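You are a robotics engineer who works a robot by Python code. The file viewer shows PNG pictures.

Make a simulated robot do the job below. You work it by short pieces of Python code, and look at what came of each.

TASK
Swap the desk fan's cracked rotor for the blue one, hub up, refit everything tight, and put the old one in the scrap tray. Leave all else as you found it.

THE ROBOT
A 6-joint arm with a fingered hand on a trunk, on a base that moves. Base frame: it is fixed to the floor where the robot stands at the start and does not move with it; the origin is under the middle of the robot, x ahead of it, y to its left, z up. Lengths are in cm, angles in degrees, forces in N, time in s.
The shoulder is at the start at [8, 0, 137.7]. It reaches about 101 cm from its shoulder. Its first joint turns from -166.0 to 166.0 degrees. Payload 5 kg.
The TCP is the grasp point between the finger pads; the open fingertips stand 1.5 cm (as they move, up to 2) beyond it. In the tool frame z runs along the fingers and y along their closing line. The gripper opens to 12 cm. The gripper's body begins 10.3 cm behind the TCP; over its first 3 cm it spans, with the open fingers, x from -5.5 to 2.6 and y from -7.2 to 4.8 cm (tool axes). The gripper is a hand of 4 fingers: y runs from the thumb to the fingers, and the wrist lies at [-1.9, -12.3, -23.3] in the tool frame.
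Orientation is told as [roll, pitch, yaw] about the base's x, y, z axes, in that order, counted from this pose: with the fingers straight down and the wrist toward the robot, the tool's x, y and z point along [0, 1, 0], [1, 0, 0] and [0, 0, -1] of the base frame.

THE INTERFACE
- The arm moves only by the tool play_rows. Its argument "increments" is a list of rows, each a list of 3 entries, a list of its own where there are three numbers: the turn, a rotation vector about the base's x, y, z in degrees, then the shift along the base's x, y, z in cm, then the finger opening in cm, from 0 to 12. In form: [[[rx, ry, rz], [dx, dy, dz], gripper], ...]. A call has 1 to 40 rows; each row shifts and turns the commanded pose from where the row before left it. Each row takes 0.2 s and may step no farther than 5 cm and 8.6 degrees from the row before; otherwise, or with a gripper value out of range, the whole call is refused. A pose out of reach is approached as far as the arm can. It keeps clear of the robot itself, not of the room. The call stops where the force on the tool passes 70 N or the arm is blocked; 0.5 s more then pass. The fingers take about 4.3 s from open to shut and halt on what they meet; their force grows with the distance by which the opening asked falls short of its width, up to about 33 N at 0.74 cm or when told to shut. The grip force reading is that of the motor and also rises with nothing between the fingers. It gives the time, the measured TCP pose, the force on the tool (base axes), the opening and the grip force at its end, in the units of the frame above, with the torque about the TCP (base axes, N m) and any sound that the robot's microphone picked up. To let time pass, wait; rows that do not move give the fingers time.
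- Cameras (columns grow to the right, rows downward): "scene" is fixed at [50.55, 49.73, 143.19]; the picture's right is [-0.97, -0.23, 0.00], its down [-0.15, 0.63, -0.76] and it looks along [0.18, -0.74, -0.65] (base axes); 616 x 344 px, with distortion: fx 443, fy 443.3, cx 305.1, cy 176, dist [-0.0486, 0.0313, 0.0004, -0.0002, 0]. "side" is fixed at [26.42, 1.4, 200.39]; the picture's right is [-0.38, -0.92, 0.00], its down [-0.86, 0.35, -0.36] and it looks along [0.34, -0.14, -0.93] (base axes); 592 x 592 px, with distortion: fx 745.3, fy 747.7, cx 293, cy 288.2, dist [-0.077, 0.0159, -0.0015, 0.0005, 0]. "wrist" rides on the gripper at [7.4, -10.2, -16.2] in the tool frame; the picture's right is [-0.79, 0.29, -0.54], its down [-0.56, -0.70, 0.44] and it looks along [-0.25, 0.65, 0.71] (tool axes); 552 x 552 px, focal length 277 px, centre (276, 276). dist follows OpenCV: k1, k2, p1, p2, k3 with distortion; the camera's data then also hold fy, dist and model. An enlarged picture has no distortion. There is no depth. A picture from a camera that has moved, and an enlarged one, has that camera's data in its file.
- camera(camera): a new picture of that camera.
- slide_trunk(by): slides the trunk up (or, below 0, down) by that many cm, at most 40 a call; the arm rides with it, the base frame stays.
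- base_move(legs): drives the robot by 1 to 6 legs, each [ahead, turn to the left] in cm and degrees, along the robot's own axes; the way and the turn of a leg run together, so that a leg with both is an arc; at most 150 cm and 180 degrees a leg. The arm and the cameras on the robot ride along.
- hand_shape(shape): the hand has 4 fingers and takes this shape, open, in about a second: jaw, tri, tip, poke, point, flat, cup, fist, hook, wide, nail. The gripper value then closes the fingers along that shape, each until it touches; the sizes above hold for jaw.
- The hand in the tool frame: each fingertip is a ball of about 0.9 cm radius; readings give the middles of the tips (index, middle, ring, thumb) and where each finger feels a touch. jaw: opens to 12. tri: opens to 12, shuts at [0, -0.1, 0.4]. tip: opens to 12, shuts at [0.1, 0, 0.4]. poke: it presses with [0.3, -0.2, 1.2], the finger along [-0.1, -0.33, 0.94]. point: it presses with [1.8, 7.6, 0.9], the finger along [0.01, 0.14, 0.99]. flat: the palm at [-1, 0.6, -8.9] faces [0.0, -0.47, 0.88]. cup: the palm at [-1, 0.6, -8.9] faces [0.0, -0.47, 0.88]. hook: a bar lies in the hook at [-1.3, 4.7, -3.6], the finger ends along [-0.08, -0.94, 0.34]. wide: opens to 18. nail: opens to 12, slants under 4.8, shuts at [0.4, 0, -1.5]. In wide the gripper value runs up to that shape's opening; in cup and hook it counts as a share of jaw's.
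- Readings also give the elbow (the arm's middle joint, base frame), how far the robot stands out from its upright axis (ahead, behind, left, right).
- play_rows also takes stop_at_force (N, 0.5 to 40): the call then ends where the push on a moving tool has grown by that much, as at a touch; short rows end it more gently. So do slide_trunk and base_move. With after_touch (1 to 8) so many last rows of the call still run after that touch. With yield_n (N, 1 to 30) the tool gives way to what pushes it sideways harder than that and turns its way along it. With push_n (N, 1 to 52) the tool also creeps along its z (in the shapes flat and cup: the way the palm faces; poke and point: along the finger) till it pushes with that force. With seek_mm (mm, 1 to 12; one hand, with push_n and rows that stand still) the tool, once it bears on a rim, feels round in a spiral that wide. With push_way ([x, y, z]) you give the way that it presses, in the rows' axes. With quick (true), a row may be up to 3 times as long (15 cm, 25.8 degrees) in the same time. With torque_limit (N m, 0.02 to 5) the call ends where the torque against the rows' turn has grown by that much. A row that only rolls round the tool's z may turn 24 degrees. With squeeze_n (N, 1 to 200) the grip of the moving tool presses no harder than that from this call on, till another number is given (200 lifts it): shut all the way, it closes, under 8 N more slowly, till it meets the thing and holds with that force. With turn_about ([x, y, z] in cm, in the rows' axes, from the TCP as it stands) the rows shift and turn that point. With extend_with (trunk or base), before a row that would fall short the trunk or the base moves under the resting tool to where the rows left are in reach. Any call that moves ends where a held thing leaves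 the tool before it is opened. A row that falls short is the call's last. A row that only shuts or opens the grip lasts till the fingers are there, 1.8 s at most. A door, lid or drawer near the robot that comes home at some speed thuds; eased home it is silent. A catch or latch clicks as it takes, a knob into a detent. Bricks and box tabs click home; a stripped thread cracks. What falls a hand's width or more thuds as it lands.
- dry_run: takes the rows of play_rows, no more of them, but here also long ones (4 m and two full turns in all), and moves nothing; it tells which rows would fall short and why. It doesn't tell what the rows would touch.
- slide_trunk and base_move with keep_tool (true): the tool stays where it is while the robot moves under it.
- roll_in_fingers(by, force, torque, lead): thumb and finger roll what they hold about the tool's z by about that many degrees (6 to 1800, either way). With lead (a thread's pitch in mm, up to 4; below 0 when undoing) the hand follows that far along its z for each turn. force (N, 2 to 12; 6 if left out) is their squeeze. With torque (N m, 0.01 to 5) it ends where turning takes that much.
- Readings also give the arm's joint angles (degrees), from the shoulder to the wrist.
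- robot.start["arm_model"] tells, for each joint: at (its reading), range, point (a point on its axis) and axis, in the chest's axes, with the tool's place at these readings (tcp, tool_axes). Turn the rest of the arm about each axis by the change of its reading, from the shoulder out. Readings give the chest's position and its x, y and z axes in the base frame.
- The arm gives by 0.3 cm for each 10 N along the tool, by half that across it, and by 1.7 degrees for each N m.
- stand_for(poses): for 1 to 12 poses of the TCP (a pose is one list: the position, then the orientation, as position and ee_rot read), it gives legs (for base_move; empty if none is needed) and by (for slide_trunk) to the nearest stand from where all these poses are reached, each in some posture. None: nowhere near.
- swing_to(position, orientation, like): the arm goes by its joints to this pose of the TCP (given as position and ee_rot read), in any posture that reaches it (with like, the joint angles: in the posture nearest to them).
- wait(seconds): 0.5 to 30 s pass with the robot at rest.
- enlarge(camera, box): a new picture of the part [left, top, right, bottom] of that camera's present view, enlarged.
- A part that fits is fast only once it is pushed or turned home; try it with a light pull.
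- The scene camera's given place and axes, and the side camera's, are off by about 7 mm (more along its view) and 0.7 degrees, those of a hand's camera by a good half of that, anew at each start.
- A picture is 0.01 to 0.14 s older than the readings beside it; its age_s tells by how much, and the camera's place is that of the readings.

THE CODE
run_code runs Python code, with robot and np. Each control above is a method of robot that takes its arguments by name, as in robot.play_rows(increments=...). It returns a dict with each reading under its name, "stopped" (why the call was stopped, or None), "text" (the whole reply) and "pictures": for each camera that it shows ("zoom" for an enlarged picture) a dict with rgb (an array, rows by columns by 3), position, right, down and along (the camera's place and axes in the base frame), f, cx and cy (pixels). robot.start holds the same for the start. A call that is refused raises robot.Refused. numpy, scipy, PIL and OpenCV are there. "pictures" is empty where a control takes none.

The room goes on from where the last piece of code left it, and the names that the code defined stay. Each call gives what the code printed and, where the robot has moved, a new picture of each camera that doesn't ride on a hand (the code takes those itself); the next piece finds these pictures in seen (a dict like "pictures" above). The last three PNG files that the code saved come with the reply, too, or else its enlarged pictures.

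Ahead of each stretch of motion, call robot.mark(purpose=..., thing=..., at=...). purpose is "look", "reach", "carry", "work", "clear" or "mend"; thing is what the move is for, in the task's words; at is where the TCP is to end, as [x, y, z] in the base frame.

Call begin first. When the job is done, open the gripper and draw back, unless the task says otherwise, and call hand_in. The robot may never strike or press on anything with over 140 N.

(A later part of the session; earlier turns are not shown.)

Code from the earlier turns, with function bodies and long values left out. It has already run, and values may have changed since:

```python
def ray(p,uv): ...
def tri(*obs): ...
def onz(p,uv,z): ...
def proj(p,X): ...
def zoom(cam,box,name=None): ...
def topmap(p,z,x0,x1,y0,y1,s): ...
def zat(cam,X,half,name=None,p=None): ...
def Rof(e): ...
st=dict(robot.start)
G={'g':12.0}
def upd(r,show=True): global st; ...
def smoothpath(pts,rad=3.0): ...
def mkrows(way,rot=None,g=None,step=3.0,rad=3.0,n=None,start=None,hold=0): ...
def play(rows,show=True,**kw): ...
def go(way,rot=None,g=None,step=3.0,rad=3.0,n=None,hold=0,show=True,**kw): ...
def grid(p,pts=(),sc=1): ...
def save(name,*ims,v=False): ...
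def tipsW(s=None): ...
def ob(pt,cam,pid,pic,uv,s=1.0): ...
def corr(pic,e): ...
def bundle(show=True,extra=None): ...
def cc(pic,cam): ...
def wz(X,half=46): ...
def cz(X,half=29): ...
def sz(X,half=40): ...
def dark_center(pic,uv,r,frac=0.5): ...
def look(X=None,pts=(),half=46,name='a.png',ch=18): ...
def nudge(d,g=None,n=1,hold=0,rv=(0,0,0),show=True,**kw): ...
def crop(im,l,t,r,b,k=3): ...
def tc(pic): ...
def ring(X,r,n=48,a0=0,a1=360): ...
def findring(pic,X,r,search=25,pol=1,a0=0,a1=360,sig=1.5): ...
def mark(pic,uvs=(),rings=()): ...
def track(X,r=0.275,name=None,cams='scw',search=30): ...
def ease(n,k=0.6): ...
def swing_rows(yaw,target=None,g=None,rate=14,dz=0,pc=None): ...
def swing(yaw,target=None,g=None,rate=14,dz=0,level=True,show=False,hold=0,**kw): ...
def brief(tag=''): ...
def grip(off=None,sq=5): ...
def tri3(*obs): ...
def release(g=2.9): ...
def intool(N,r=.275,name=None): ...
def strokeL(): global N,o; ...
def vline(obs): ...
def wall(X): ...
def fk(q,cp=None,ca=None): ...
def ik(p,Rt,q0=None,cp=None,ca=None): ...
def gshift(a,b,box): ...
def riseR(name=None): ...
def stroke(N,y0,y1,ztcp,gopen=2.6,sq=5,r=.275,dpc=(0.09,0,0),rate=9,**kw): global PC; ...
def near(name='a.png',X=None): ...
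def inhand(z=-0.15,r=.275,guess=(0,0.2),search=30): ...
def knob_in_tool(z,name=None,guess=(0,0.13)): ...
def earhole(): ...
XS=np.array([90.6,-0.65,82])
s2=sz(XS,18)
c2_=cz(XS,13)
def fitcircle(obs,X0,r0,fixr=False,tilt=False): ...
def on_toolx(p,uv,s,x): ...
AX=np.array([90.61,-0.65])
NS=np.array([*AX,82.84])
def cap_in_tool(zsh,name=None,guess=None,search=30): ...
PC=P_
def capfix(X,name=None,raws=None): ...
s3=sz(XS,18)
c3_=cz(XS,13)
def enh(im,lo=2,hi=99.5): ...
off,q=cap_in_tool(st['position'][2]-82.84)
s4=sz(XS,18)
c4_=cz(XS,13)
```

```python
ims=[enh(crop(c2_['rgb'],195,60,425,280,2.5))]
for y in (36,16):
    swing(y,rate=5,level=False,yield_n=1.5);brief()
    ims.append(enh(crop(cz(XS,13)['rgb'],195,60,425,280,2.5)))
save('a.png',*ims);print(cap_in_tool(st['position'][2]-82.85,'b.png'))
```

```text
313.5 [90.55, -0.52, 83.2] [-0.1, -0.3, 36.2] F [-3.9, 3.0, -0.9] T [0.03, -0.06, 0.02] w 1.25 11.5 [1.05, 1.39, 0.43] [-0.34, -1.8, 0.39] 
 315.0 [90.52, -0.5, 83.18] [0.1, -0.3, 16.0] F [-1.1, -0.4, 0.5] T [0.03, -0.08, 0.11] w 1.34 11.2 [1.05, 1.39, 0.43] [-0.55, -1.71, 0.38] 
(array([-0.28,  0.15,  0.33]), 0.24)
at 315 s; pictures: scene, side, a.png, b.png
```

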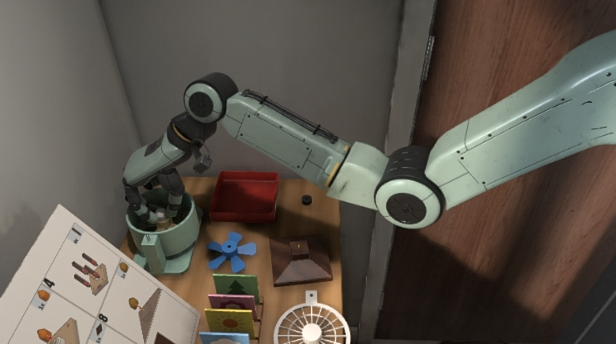

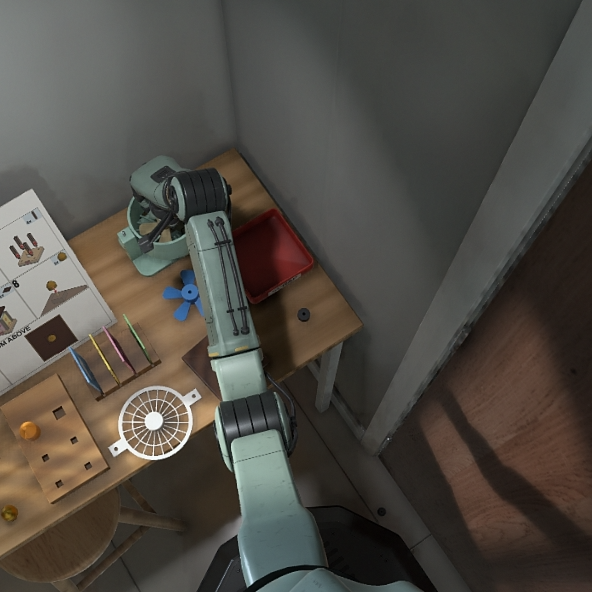

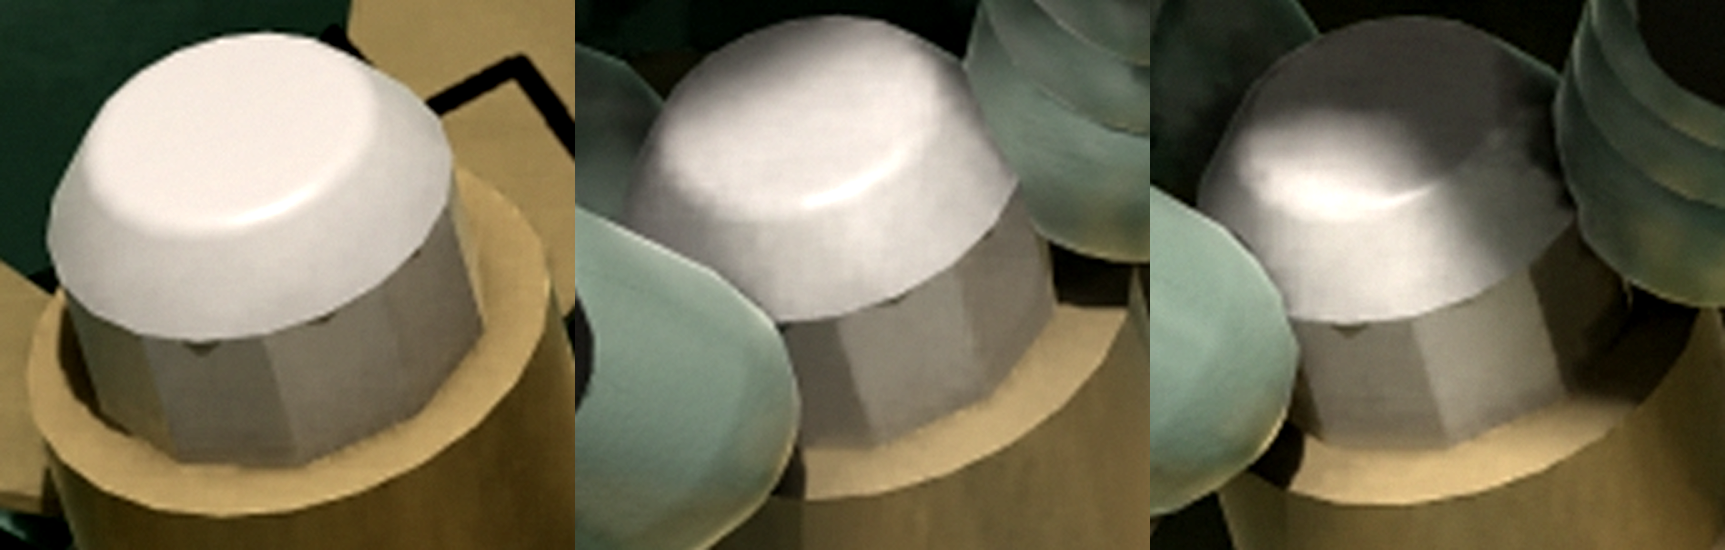

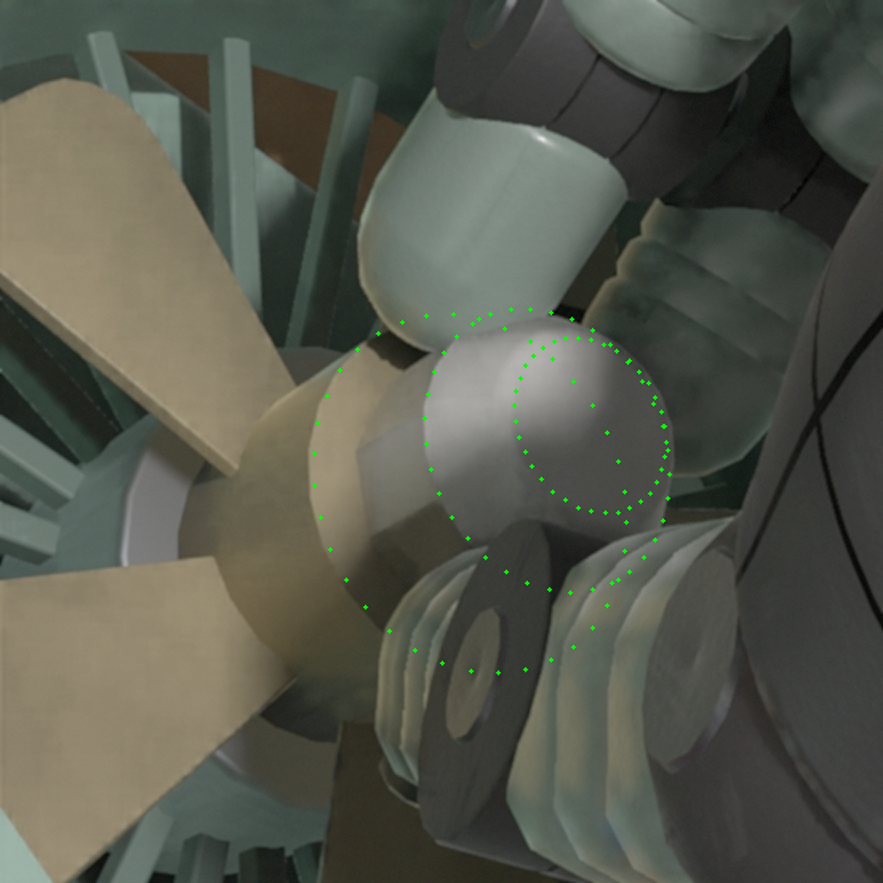

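```python
nudge([-0.05,-0.1,0],rv=[0,0,10],n=2,show=False,turn_about=(Rof(st['ee_rot'])@PC).tolist());brief()
ca=cz(XS,13);cb=cz(XS,45)
nudge([0,0,0.5],n=5,show=False,stop_at_force=6,hold=2);print(st['text'])
ca2=cz(XS,13);cb2=cz(XS,45)
save('a.png',enh(crop(ca['rgb'],175,20,445,300,3)),enh(crop(ca2['rgb'],175,20,445,300,3)));save('b.png',grid(cb),grid(cb2))
print(gshift(cb,cb2,(200,230,420,330)))
```

```text
315.8 [90.55, -0.75, 83.2] [0.0, -0.5, 26.2] F [-1.0, -1.1, 0.6] T [0.04, -0.09, 0.11] w 1.38 11.0 [1.12, 1.43, 0.36] [-0.11, -1.8, 0.33] 
t: 317.7
position: [90.54, -0.52, 83.2]
ee_rot: [0.0, -0.6, 26.0]
ft_force: [0.7, 1.3, -2.5]
mean force: [-0.4, 0.41, -6.17]
wrist_torque: [0.01, -0.01, 0.07]
width: 1.34
grasp_force: 11.3
shape: tri
fingertips: [[1.06, 1.61, 0.46], [-1.18, 1.28, 0.42], [-3.22, -0.55, -7.8], [0.06, -1.79, 0.4]]
touch: [[0.71, 1.05, 0.33], [-0.75, 0.95, 0.3], -, [0.21, -0.96, 0.36]]
joint angles: [21.0, 36.3, 0.0, 72.5, 21.5, -77.9, -34.7]
elbow: [47.28, -1.91, 99.15]
joints allow a turn about the tool's z of: [120.0, -50.0]
trunk travel left (down, up): [-57.6, 26.4]
robot x, y, heading: [12.6, 1.36, 11.1]
stands out: [82.9, 29.6, 33.8, 33.8]
chest position: [12.58, 1.2, 129.62]
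chest axes: [[0.9816, 0.1908, -0.0008], [-0.1908, 0.9816, 0.0001], [0.0008, 0.0, 1.0]]
stopped in row 7: the force on the tool changed by as much as was asked; the commanded pose now lies on the row's line, as far along as the tool got
(array([-1.15929736,  4.17003109]), 0.6672766804695129)
at 318 s; pictures: scene, side, a.png, b.png
```

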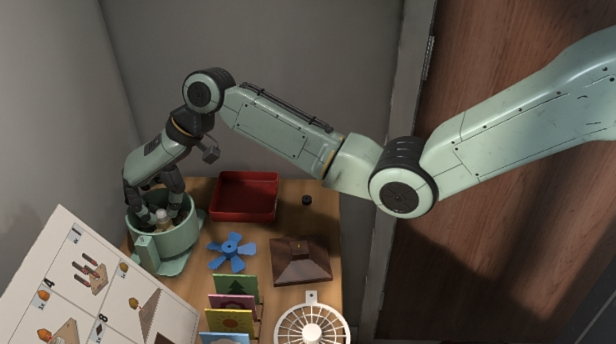

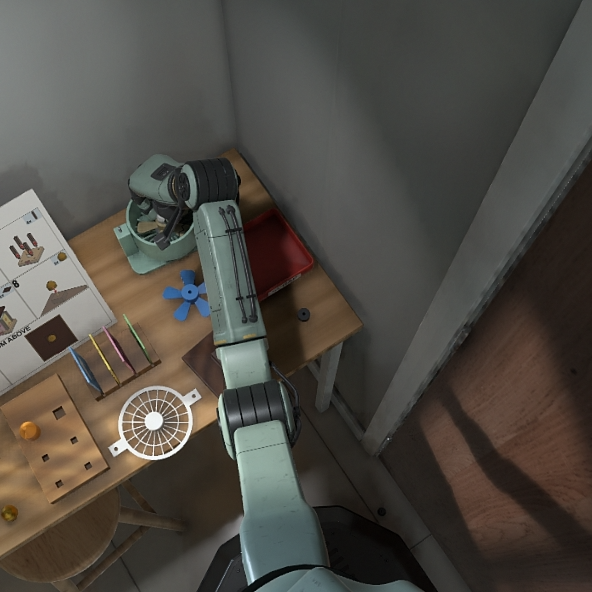

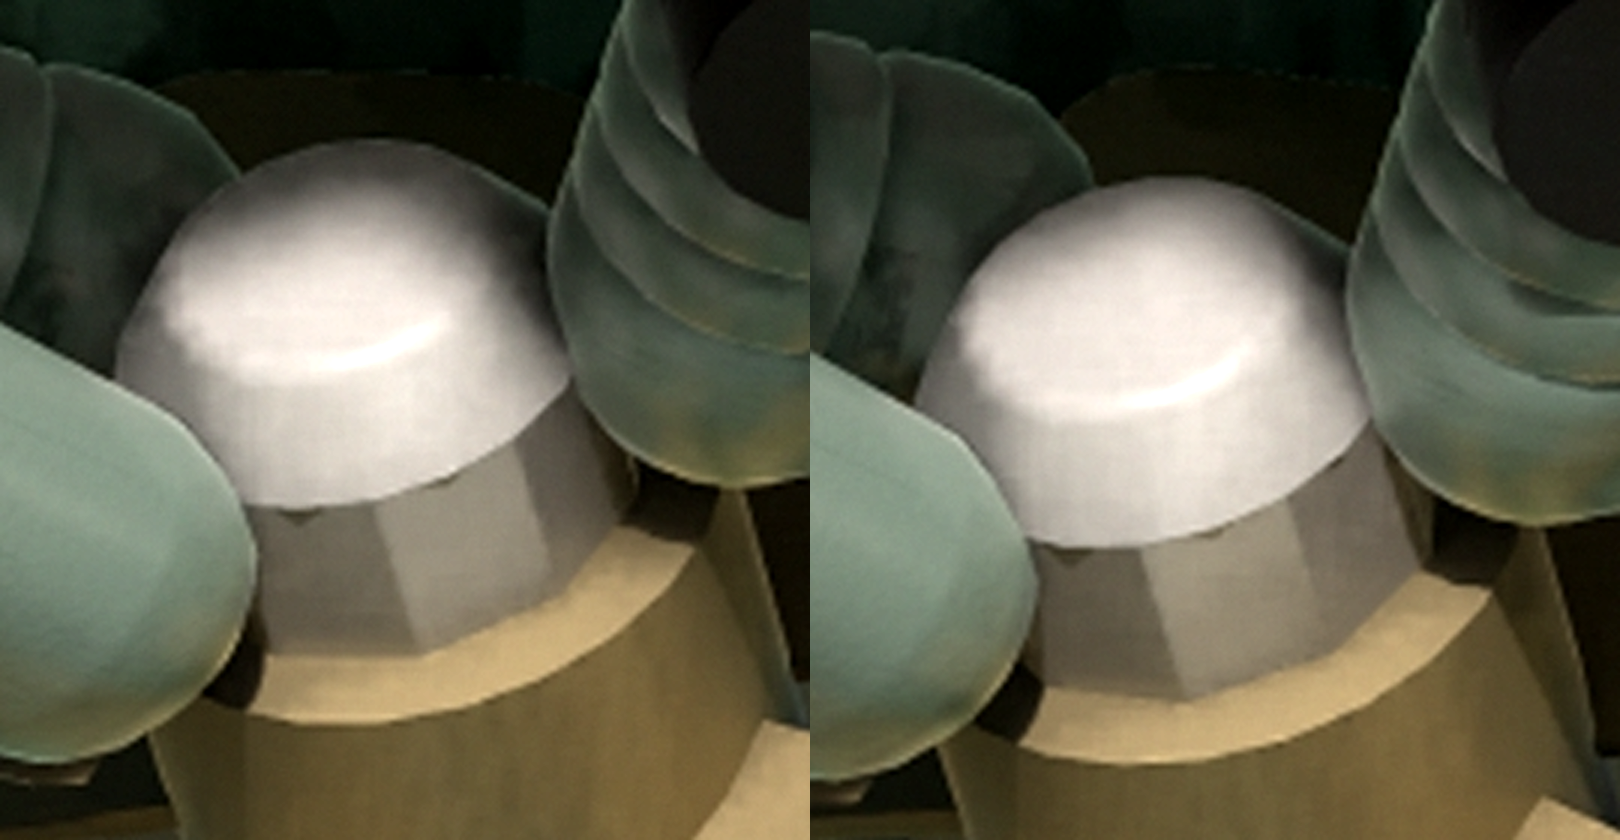

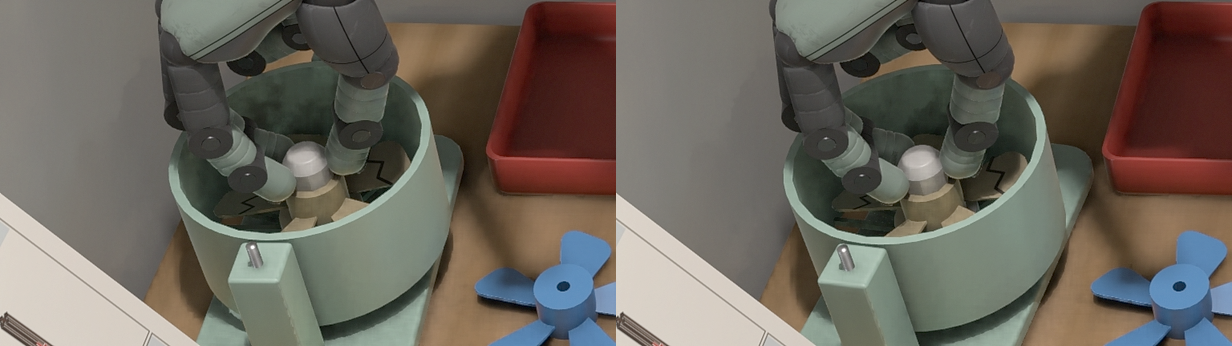

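```python
release(2.6);swing(58,[*AX,83.08],g=2.6,rate=13);brief()
cf=capfix(NS,'b.png');print(cf);AX=cf[0][:2];NS=np.array([*AX,82.85])
off,q=cap_in_tool(st['position'][2]-82.85);print(off,q);assert q>.15
s5=sz(XS,18);c5_=cz(XS,13)
grip(off,16);brief();print([l for l in st['text'].split('\n') if 'touch' in l])
ims=[enh(crop(c5_['rgb'],185,40,435,290,2.3))]
for y in (48,38):
    swing(y,rate=4,level=False,torque_limit=0.22);brief()
    ims.append(enh(crop(cz(XS,13)['rgb'],185,40,435,290,2.3)))
    if st['stopped']: break
save('a.png',*ims)
```

```text
320.2 [90.46, -0.57, 83.07] [-0.1, 0.1, 58.2] F [-0.1, 0.2, -0.1] T [-0.02, 0.0, 0.0] w 2.71 0.0 [1.15, 2.2, 0.4] [0.05, -2.28, 0.39] 
(array([90.612, -0.514, 82.849]), 0.005, 0.31, 0.4)
[-0.12  0.3   0.22] 0.4
 321.0 [90.83, -0.4, 83.06] [-0.2, 0.0, 58.1] F [2.1, 1.6, 0.3] T [-0.01, -0.04, -0.02] w 1.21 9.0 [1.22, 1.49, 0.59] [0.03, -2.24, 0.42] 
['touch: [[0.96, 0.77, 0.57], [-0.52, 0.84, 1.22], -, [0.18, -1.31, 0.21]]']
 322.6 [90.69, -0.58, 82.86] [0.1, -0.2, 48.1] F [0.1, -2.7, 0.8] T [0.1, -0.06, 0.04] w 1.26 16.4 [1.17, 1.47, 0.42] [-0.23, -1.77, 0.18] 
 323.8 [90.72, -0.55, 82.88] [0.2, -0.4, 38.1] F [0.7, -3.9, -0.1] T [0.05, -0.06, 0.16] w 1.2 16.0 [1.19, 1.55, 0.49] [-0.36, -1.7, 0.32]
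at 324 s; pictures: scene, side, b.png, a.png
```

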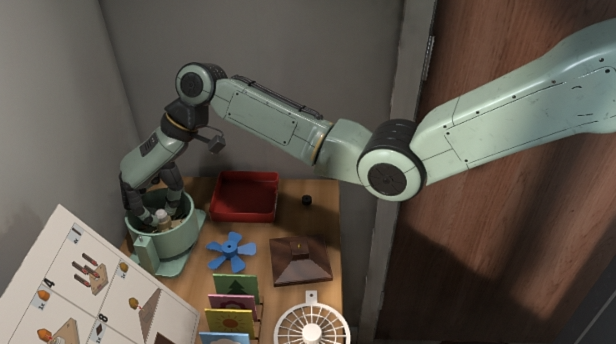

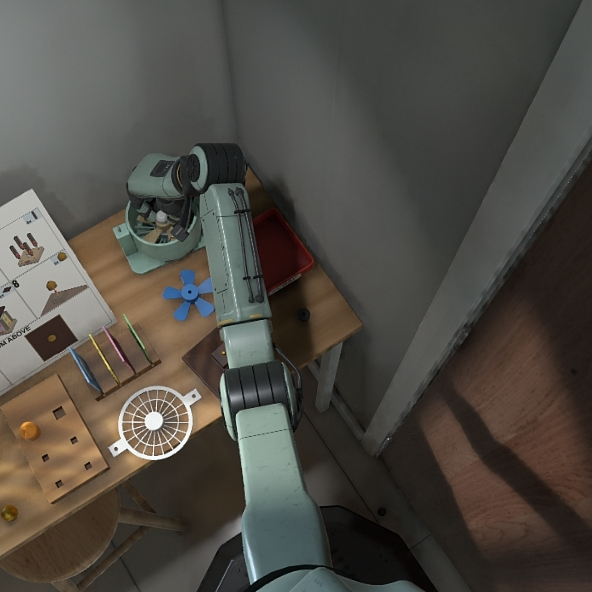

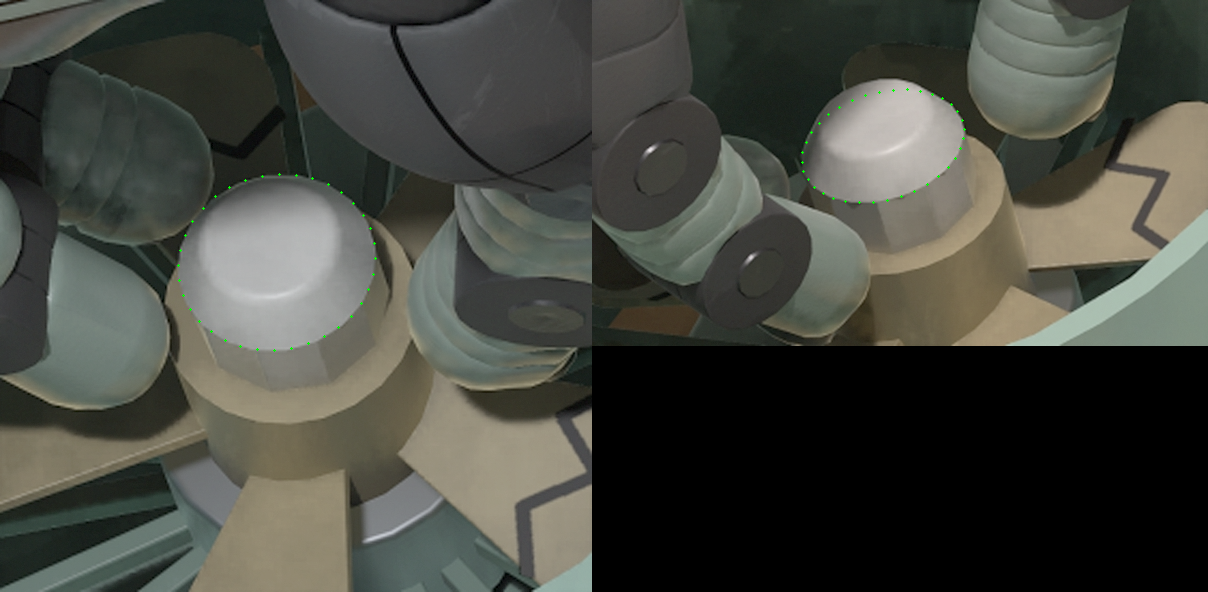

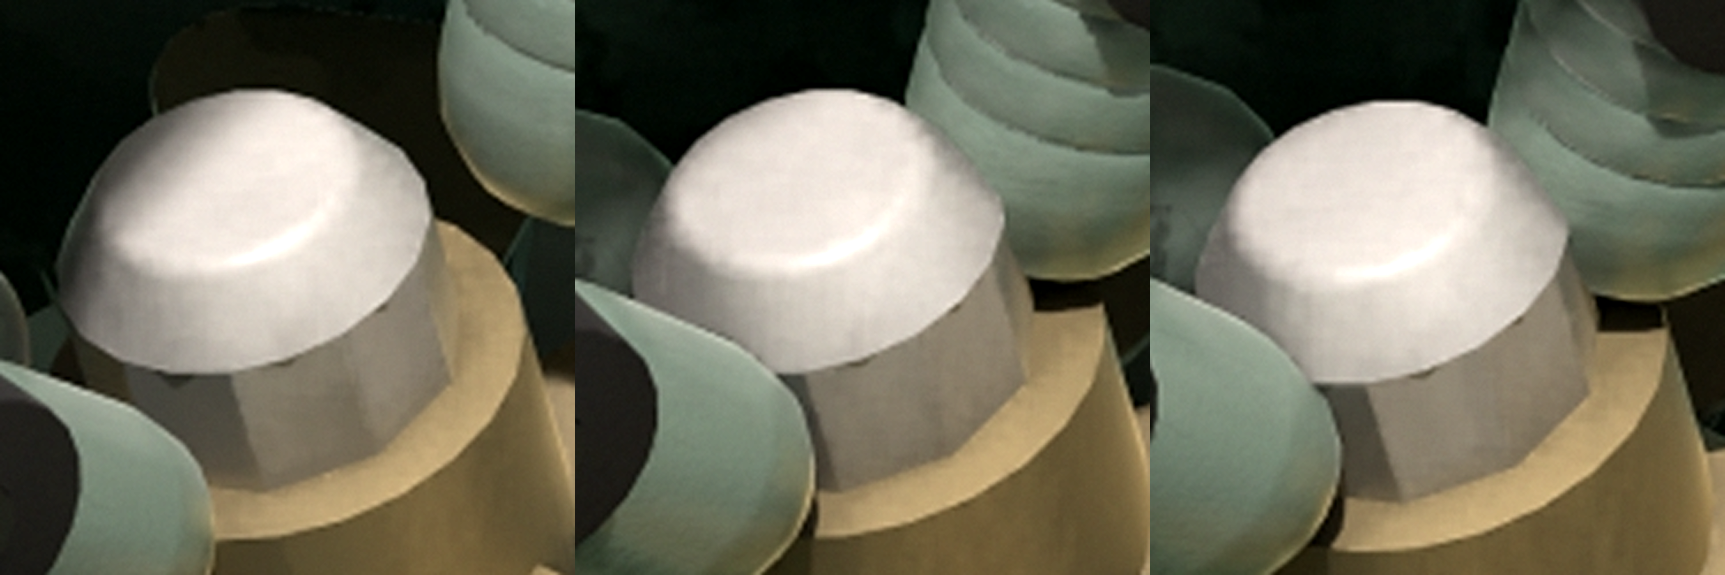

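```python
ims=[ims[-1]];cb=cz(XS,45)
for y in (56,66):
    swing(y,rate=4,level=False,squeeze_n=24,yield_n=2);brief()
    ims.append(enh(crop(cz(XS,13)['rgb'],185,40,435,290,2.3)))
    if st['stopped'] or abs(st['wrist_torque'][2])>0.24: break
save('a.png',*ims);save('b.png',grid(cb),grid(cz(XS,45)))
```

```text
325.2 [90.84, -0.56, 82.94] [-0.1, -0.7, 55.9] F [2.0, 0.1, 0.9] T [0.16, -0.16, 0.01] w 1.19 23.8 [1.08, 1.73, 0.44] [0.41, -1.62, 0.36] 
 326.3 [91.08, -0.61, 82.98] [-0.4, -0.9, 65.4] F [3.4, 0.1, 0.4] T [0.11, -0.2, -0.18] w 1.08 23.8 [1.2, 1.77, 0.52] [0.48, -1.56, 0.24]
at 327 s; pictures: scene, side, a.png, b.png
```

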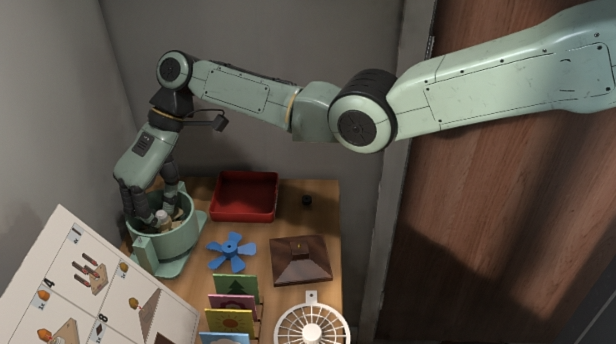

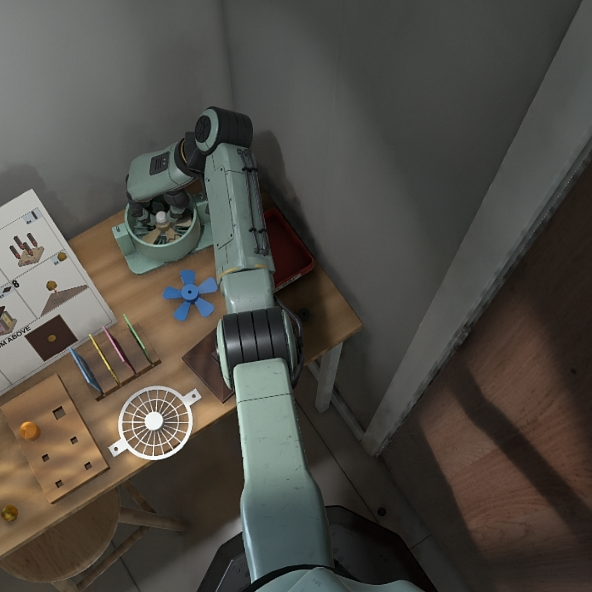

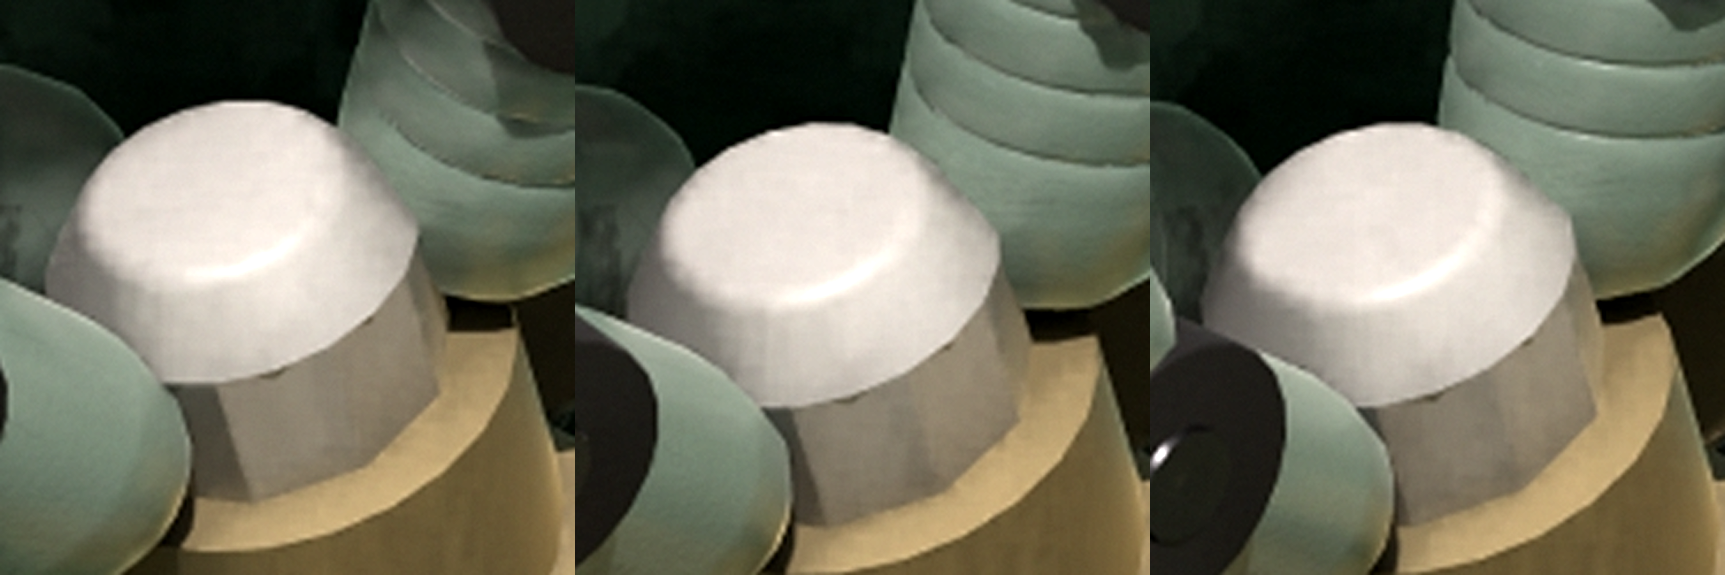

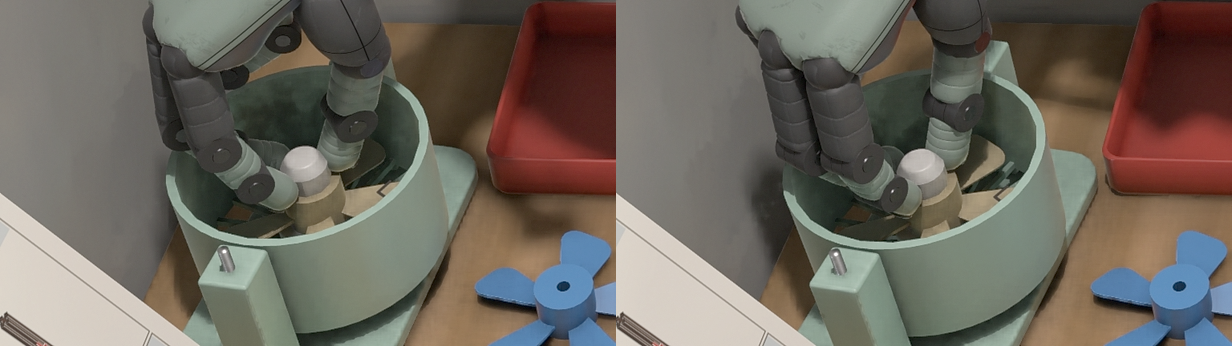

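```python
release(2.6);brief();cf=capfix(NS+[0.05,0.2,0],'b.png');print(cf);AX=cf[0][:2];NS=np.array([*AX,82.85])
s6=sz(XS,18);c6_=cz(XS,13);cb=cz(XS,45)
swing(25,[*AX,83.15],g=2.6,rate=13);brief()
off,q=cap_in_tool(st['position'][2]-82.85);print(off,q);assert q>.15
grip(PC+0.5*(off-PC),28);nudge([0,0,0],n=3,show=False);brief();print([l for l in st['text'].split('\n') if 'touch' in l])
nudge([0,0,-0.3],n=1,show=False);brief()
ims=[enh(crop(c6_['rgb'],185,40,435,290,1.7))]
for y in (33,39,45):
    swing(y,rate=3,level=False,torque_limit=0.3,hold=2);brief();print([l for l in st['text'].split('\n') if 'touch' in l])
    ims.append(enh(crop(cz(XS,13)['rgb'],185,40,435,290,1.7)))
    if st['stopped'] or abs(st['wrist_torque'][2])>0.24: break
save('a.png',*ims);save('b.png',grid(cb),grid(cz(XS,45)))
```

```text
328.0 [90.83, -0.68, 83.04] [-0.2, -0.7, 65.8] F [1.69, -0.09, -0.88] T [0.0, 0.01, -0.03] w 2.87 0.0 [1.07, 2.18, 0.37] [0.18, -2.29, 0.29] 
(array([90.494, -0.226, 82.859]), 0.007, 0.33, 0.38)
 329.9 [90.38, -0.11, 83.24] [-0.2, 0.1, 25.2] F [0.2, 0.1, 0.2] T [-0.02, -0.01, -0.02] w 2.8 0.1 [1.11, 2.23, 0.44] [-0.03, -2.13, 0.23] 
[-0.12  0.18  0.39] 0.41
 332.4 [90.48, -0.23, 83.01] [-0.2, -0.2, 25.3] F [-1.77, -0.03, 0.21] T [0.0, -0.24, 0.02] w 1.42 28.7 [1.08, 1.35, 0.44] [-0.03, -1.71, 0.28] 
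['touch: [[0.71, 1.06, 0.36], [-0.77, 1.1, 1.44], -, [0.05, -1.08, 0.08]]']
 332.8 [90.49, -0.23, 82.99] [-0.3, -0.4, 25.2] F [-2.6, 0.4, 2.5] T [0.03, -0.26, 0.03] w 1.43 27.5 [1.07, 1.22, 0.45] [-0.03, -1.71, 0.28] 
 333.9 [90.48, -0.2, 82.9] [-0.5, -0.6, 33.0] F [-0.52, -0.61, 2.76] T [-0.04, -0.29, -0.1] w 1.42 28.0 [1.11, 1.46, 0.45] [0.2, -1.84, 0.35] 
['touch: [[0.74, 0.9, 0.31], [-0.56, 1.13, 1.32], -, [0.21, -1.07, 0.11]]']
 335.2 [90.49, -0.2, 82.89] [-0.4, -0.5, 38.5] F [0.43, -0.03, 2.56] T [0.01, -0.23, -0.15] w 1.42 27.8 [1.21, 1.39, 0.45] [0.27, -1.71, 0.32] 
['touch: [[0.71, 0.93, 0.41], [-0.61, 1.12, 1.26], -, [0.19, -1.14, 0.14]]']
 336.3 [90.34, -0.11, 82.95] [-0.8, -0.5, 45.2] F [-2.06, 1.09, 4.28] T [0.12, -0.32, -0.04] w 1.34 27.5 [1.15, 1.3, 0.34] [-0.17, -1.68, 0.34] 
['touch: [[0.72, 0.89, 0.45], [-0.6, 1.19, 1.45], -, [-0.11, -1.03, 0.05]]']
at 336 s; pictures: scene, side, a.png, b.png
```

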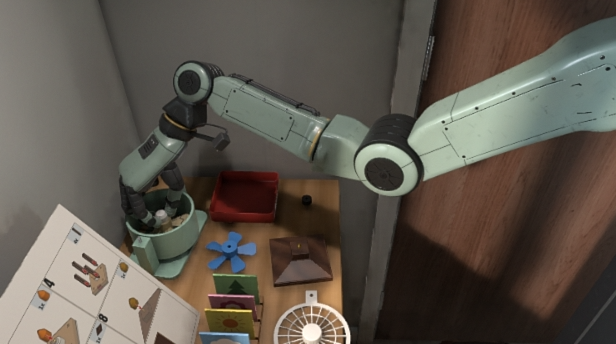

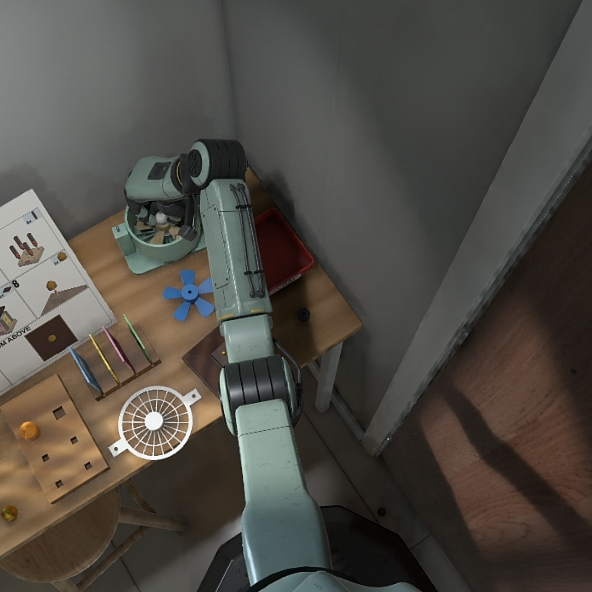

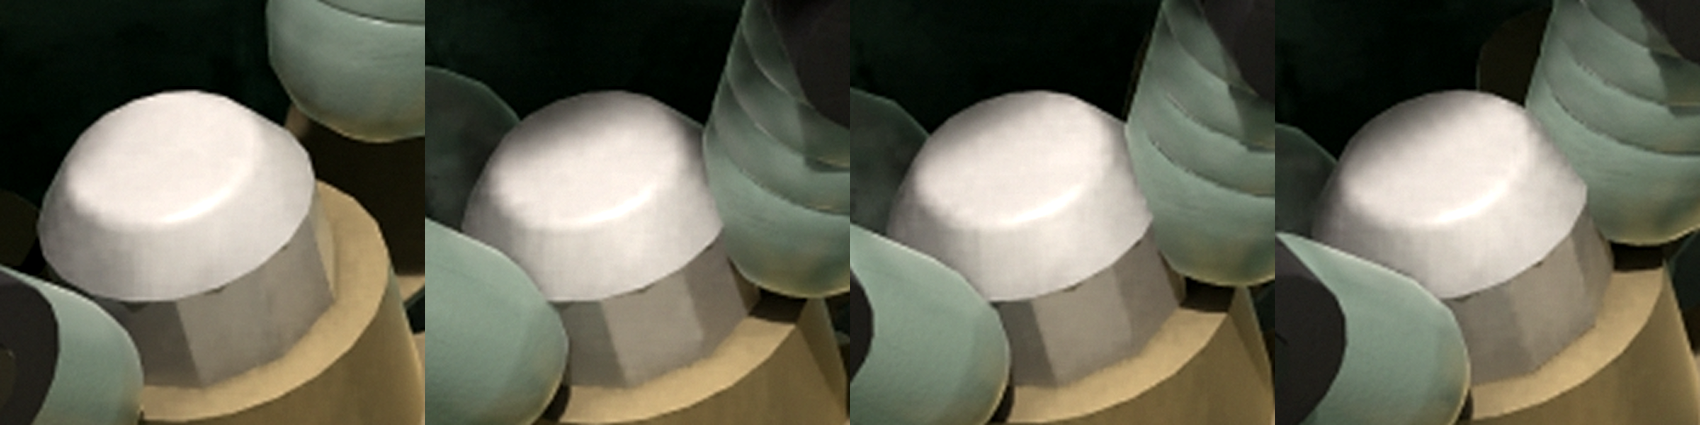

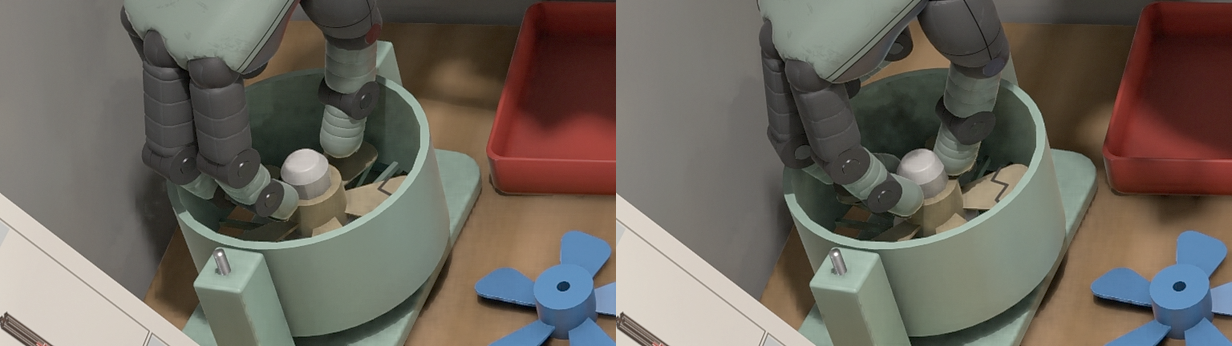

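```python
robot.mark(purpose='mend',thing="rotor's spinner cap",at=[90.5,-0.2,83.1])
release(2.6);brief();print(capfix(NS))
go([np.array(st['position'])+[0,0,4.6]],rot=[0,0,45],step=2,show=False);brief()
upd(robot.hand_shape(shape='tip'),False);PC=np.array([0.03,-0.05,0])
swing(15,[*AX,87.0],g=3.2,rate=2.5,hold=2);brief()
print(cap_in_tool(st['position'][2]-82.85,'a.png'))
```

```text
338.6 [90.33, -0.11, 82.97] [-0.8, -0.9, 45.2] F [-1.39, 0.38, 0.04] T [-0.04, -0.01, 0.01] w 2.95 0.1 [1.1, 2.28, 0.47] [-0.12, -2.4, 0.31] 
(array([90.496, -0.231, 82.864]), 0.006, 0.33, 0.38)
 340.1 [90.54, -0.27, 87.38] [0.3, 0.9, 45.1] F [0.0, 0.4, -0.4] T [0.02, 0.0, -0.01] w 2.97 0.0 [1.1, 2.28, 0.47] [-0.12, -2.4, 0.31] 
 344.3 [90.48, -0.27, 86.91] [0.0, 0.4, 15.0] F [0.15, 0.2, -0.15] T [-0.01, 0.01, 0.03] w 3.19 0.2 [0.09, 2.4, 0.57] [-0.04, -2.58, 0.27] 
(array([0.05, 0.01, 4.06]), 0.3)
at 344 s; pictures: scene, side, a.png
```

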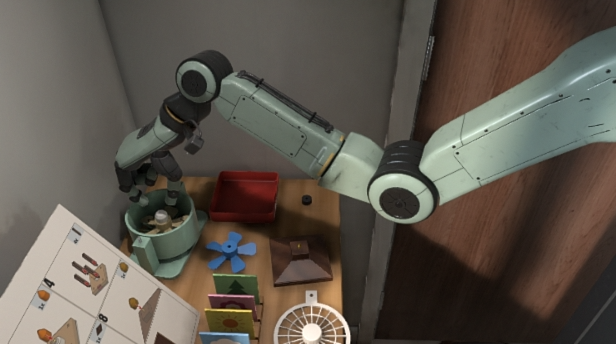

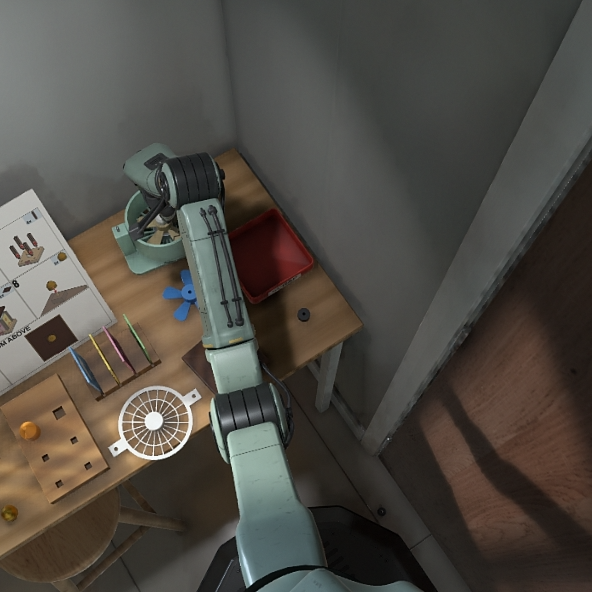

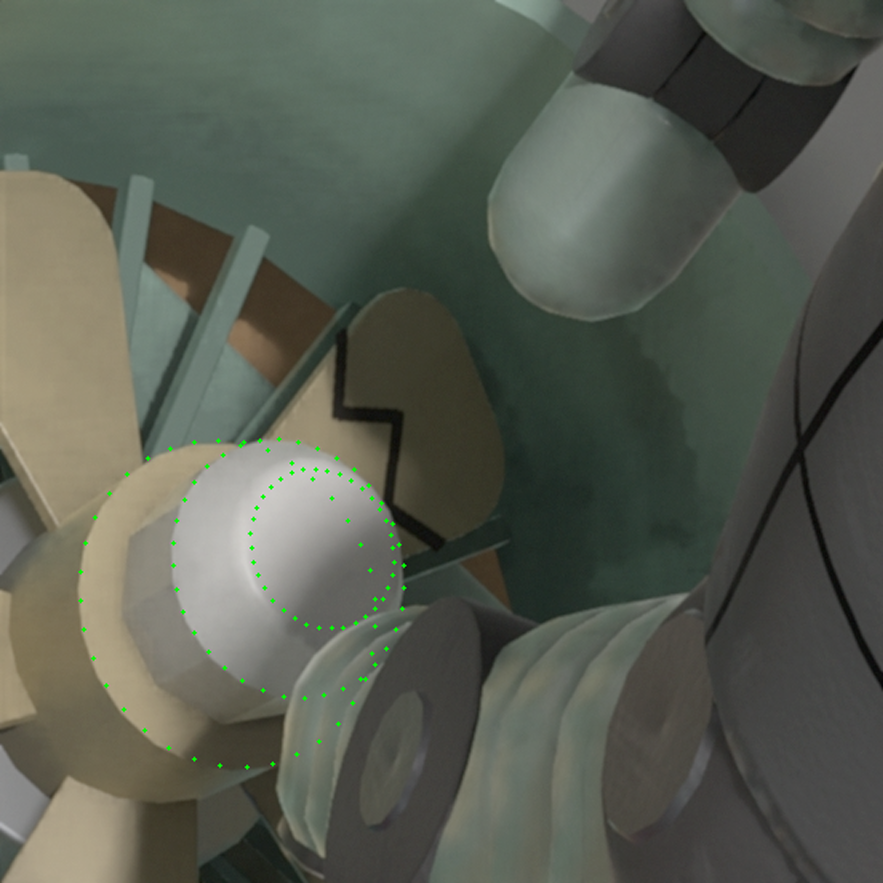

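```python
vs=[onz(cc(s5,'side'),uv,81.69)[:2]-[90.612,-0.514] for uv in ((272,388),(330,381),(222,362))]
az=np.degrees([np.arctan2(v[1],v[0]) for v in vs]);flat=(np.degrees(np.angle(np.exp(1j*np.radians(az*10)).mean()))/10+18)%36;print(az,flat)
y0=flat if flat>5 else flat+36
def touch(): return [l for l in st['text'].split('\n') if l.startswith('touch')]
def vturn(a,rate=4,dz=0,hold=0,**kw):
    n=max(1,int(np.ceil(abs(a)/rate)));es=ease(n) if n>3 else np.ones(n)/n
    return play([[[0,0,float(a*e)],[0,0,float(dz*e)],G['g']] for e in es]+[[[0,0,0],[0,0,0],G['g']]]*hold,False,turn_about=(Rof(st['ee_rot'])@(PC+[0,0,.4])).tolist(),**kw)
p=np.array(st['position']);go([[p[0]+0.04,p[1]+0.03,83.0]],rot=[0,-2.5,y0],g=2.9,step=1.5,show=False);brief()
off,q=cap_in_tool(st['position'][2]-82.85);print(off,q);assert q>.15
c6_=cz(XS,13);cb=cz(XS,45)
grip(PC+0.7*(off-PC),20);nudge([0,0,0],n=3,show=False);brief();print(touch())
ims=[enh(crop(c6_['rgb'],185,40,435,290,1.7))]
for a in (6,5,5):
    vturn(a,rate=3,torque_limit=0.3,hold=2);brief();print(touch())
    ims.append(enh(crop(cz(XS,13)['rgb'],185,40,435,290,1.7)))
    if st['stopped'] or abs(st['wrist_torque'][2])>0.24: break
save('a.png',*ims);save('b.png',grid(cb),grid(cz(XS,45)))
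```

```text
[ 148.54530466 -174.97592474  111.02205909] 22.19887832949501
 345.5 [90.61, -0.35, 83.1] [-0.1, -3.0, 22.2] F [0.7, -0.4, -0.1] T [-0.01, 0.01, -0.04] w 2.6 0.0 [0.09, 2.4, 0.57] [0.04, -2.48, 0.39] 
[0.09 0.03 0.25] 0.36
 348.3 [90.53, -0.13, 83.09] [0.0, -2.9, 22.1] F [-1.42, -0.02, -3.62] T [-0.01, 0.01, 0.05] w 1.54 20.0 [0.26, 1.44, 0.5] [-0.06, -1.89, 0.31] 
['touch: [[0.2, 1.05, 0.34], -, -, [-0.1, -1.18, 0.34]]']
 349.2 [90.7, -0.32, 82.99] [0.0, -2.7, 28.4] F [-0.91, -0.5, -4.43] T [-0.03, 0.03, -0.04] w 1.5 20.0 [0.21, 1.53, 0.52] [-0.06, -1.9, 0.28] 
['touch: [[0.25, 1.05, 0.37], -, -, [-0.1, -1.21, 0.22]]']
 350.1 [90.67, -0.3, 82.99] [-0.1, -2.4, 33.5] F [1.0, -0.65, -4.49] T [-0.01, 0.02, -0.04] w 1.5 20.0 [0.21, 1.53, 0.52] [-0.06, -1.9, 0.28] 
['touch: [[0.2, 0.97, 0.42], -, -, [-0.07, -1.28, 0.23]]']
 351.0 [90.65, -0.29, 83.0] [0.2, -2.4, 38.1] F [1.33, -0.61, -3.58] T [0.0, 0.0, -0.03] w 1.5 20.3 [0.21, 1.53, 0.52] [-0.06, -1.9, 0.28] 
['touch: [[0.13, 0.99, 0.45], -, -, [-0.03, -1.18, 0.35]]']
at 351 s; pictures: scene, side, a.png, b.png
```

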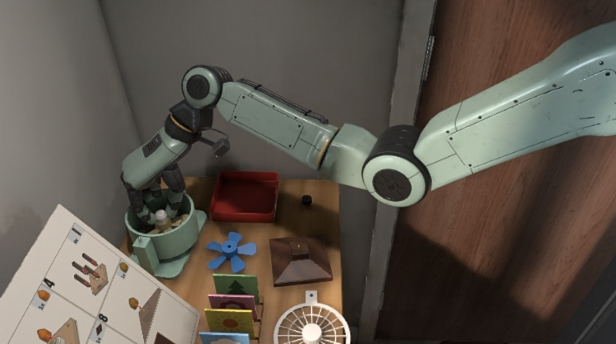

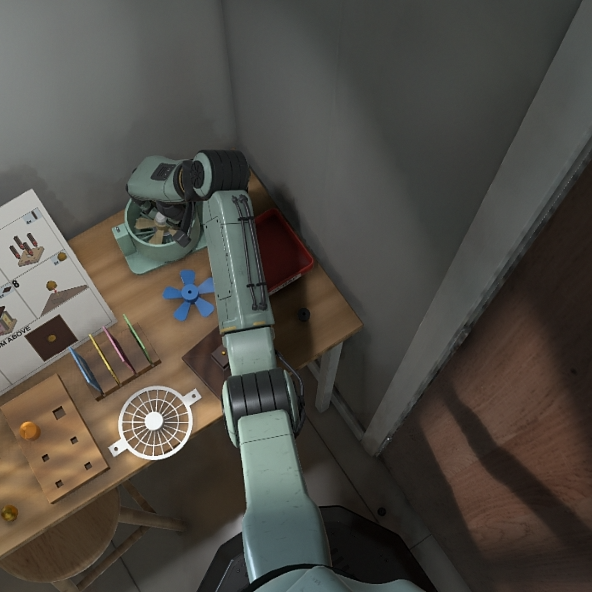

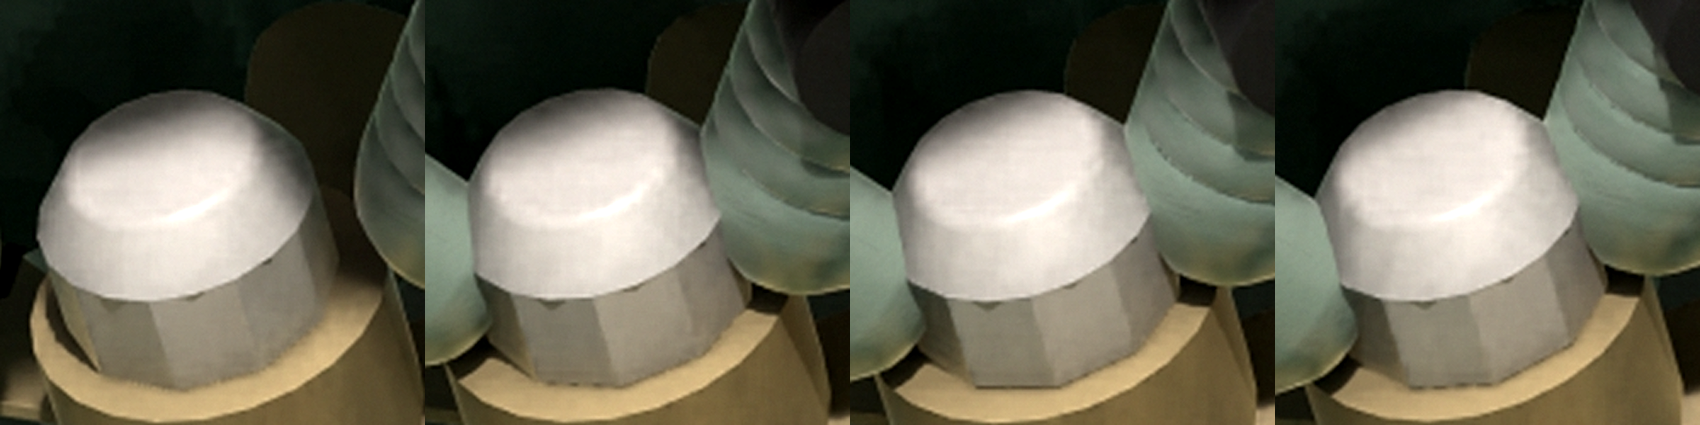

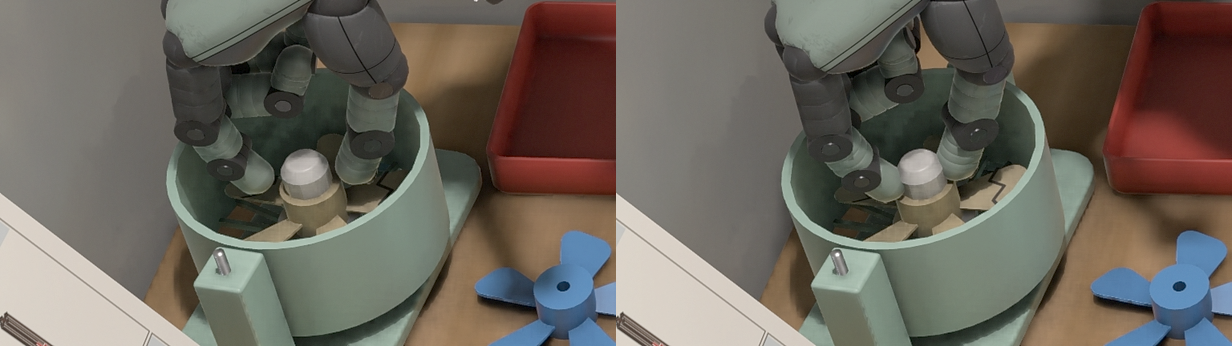

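```python
robot.mark(purpose='work',thing="rotor's spinner cap",at=[90.5,-0.2,83.4])
vturn(24,rate=6,squeeze_n=8,yield_n=1.5);brief();print(capfix(NS))
def strokeS(y0,y1,dz=0.22,sq=6,dpc=(0,0,0),**kw):
    global NS,PC
    release(2.9);swing(y0,NS+[0,0,dz],g=2.9,rate=14);assert not st['stopped']
    off,q=cap_in_tool(st['position'][2]-NS[2]);assert q>0.15 and np.abs(off[:2]-PC[:2]).max()<0.5,(off,q)
    grip(PC+0.7*(off-PC),sq);assert not st['stopped'];z0=st['position'][2];t0=touch()
    P_=PC;PC=PC+dpc
    try: swing(y1,rate=9,level=False,yield_n=1.5,**kw)
    finally: PC=P_
    brief('off %s z0 %s %s\n  '%(off,z0,t0))
for i in range(2):
    try: strokeS(-68,62)
    except robot.Refused as e: print(e);break
    cf=capfix(NS,'a.png');print('  ',cf);assert cf[1]<0.05 and not st['stopped'];d=cf[0][2]-NS[2];NS=cf[0]
    if d<0.012: break
```

```text
352.2 [90.71, -0.29, 83.02] [0.1, -2.8, 62.5] F [1.3, -0.1, 0.9] T [0.04, 0.03, -0.04] w 1.52 8.3 [0.13, 1.7, 0.5] [0.07, -1.93, 0.33] 
(array([90.541, -0.208, 82.875]), 0.005, 0.26, 0.31)
off [-0.19 -0.11  0.23] z0 82.87 ['touch: [[0.33, 0.96, 0.6], -, -, [0.01, -1.32, 0.28]]']
   361.1 [90.56, -0.21, 83.0] [-1.3, 0.1, 62.1] F [2.2, 2.0, 0.4] T [0.04, -0.01, -0.01] w 1.82 6.2 [0.09, 1.73, 0.47] [0.07, -2.04, 0.24] 
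   (array([90.537, -0.207, 82.918]), 0.006, 0.25, 0.3)
off [ 0.05 -0.16  0.16] z0 83.11 ['touch: [[0.28, 0.95, 0.48], -, -, [0.07, -1.24, 0.43]]']
   370.0 [90.67, -0.17, 83.13] [-1.2, 0.6, 61.9] F [-0.3, 1.8, 0.7] T [0.02, 0.0, -0.06] w 1.91 6.0 [0.21, 1.8, 0.46] [0.02, -1.99, 0.26] 
   (array([90.537, -0.21 , 82.955]), 0.006, 0.25, 0.31)
at 370 s; pictures: scene, side, a.png
```

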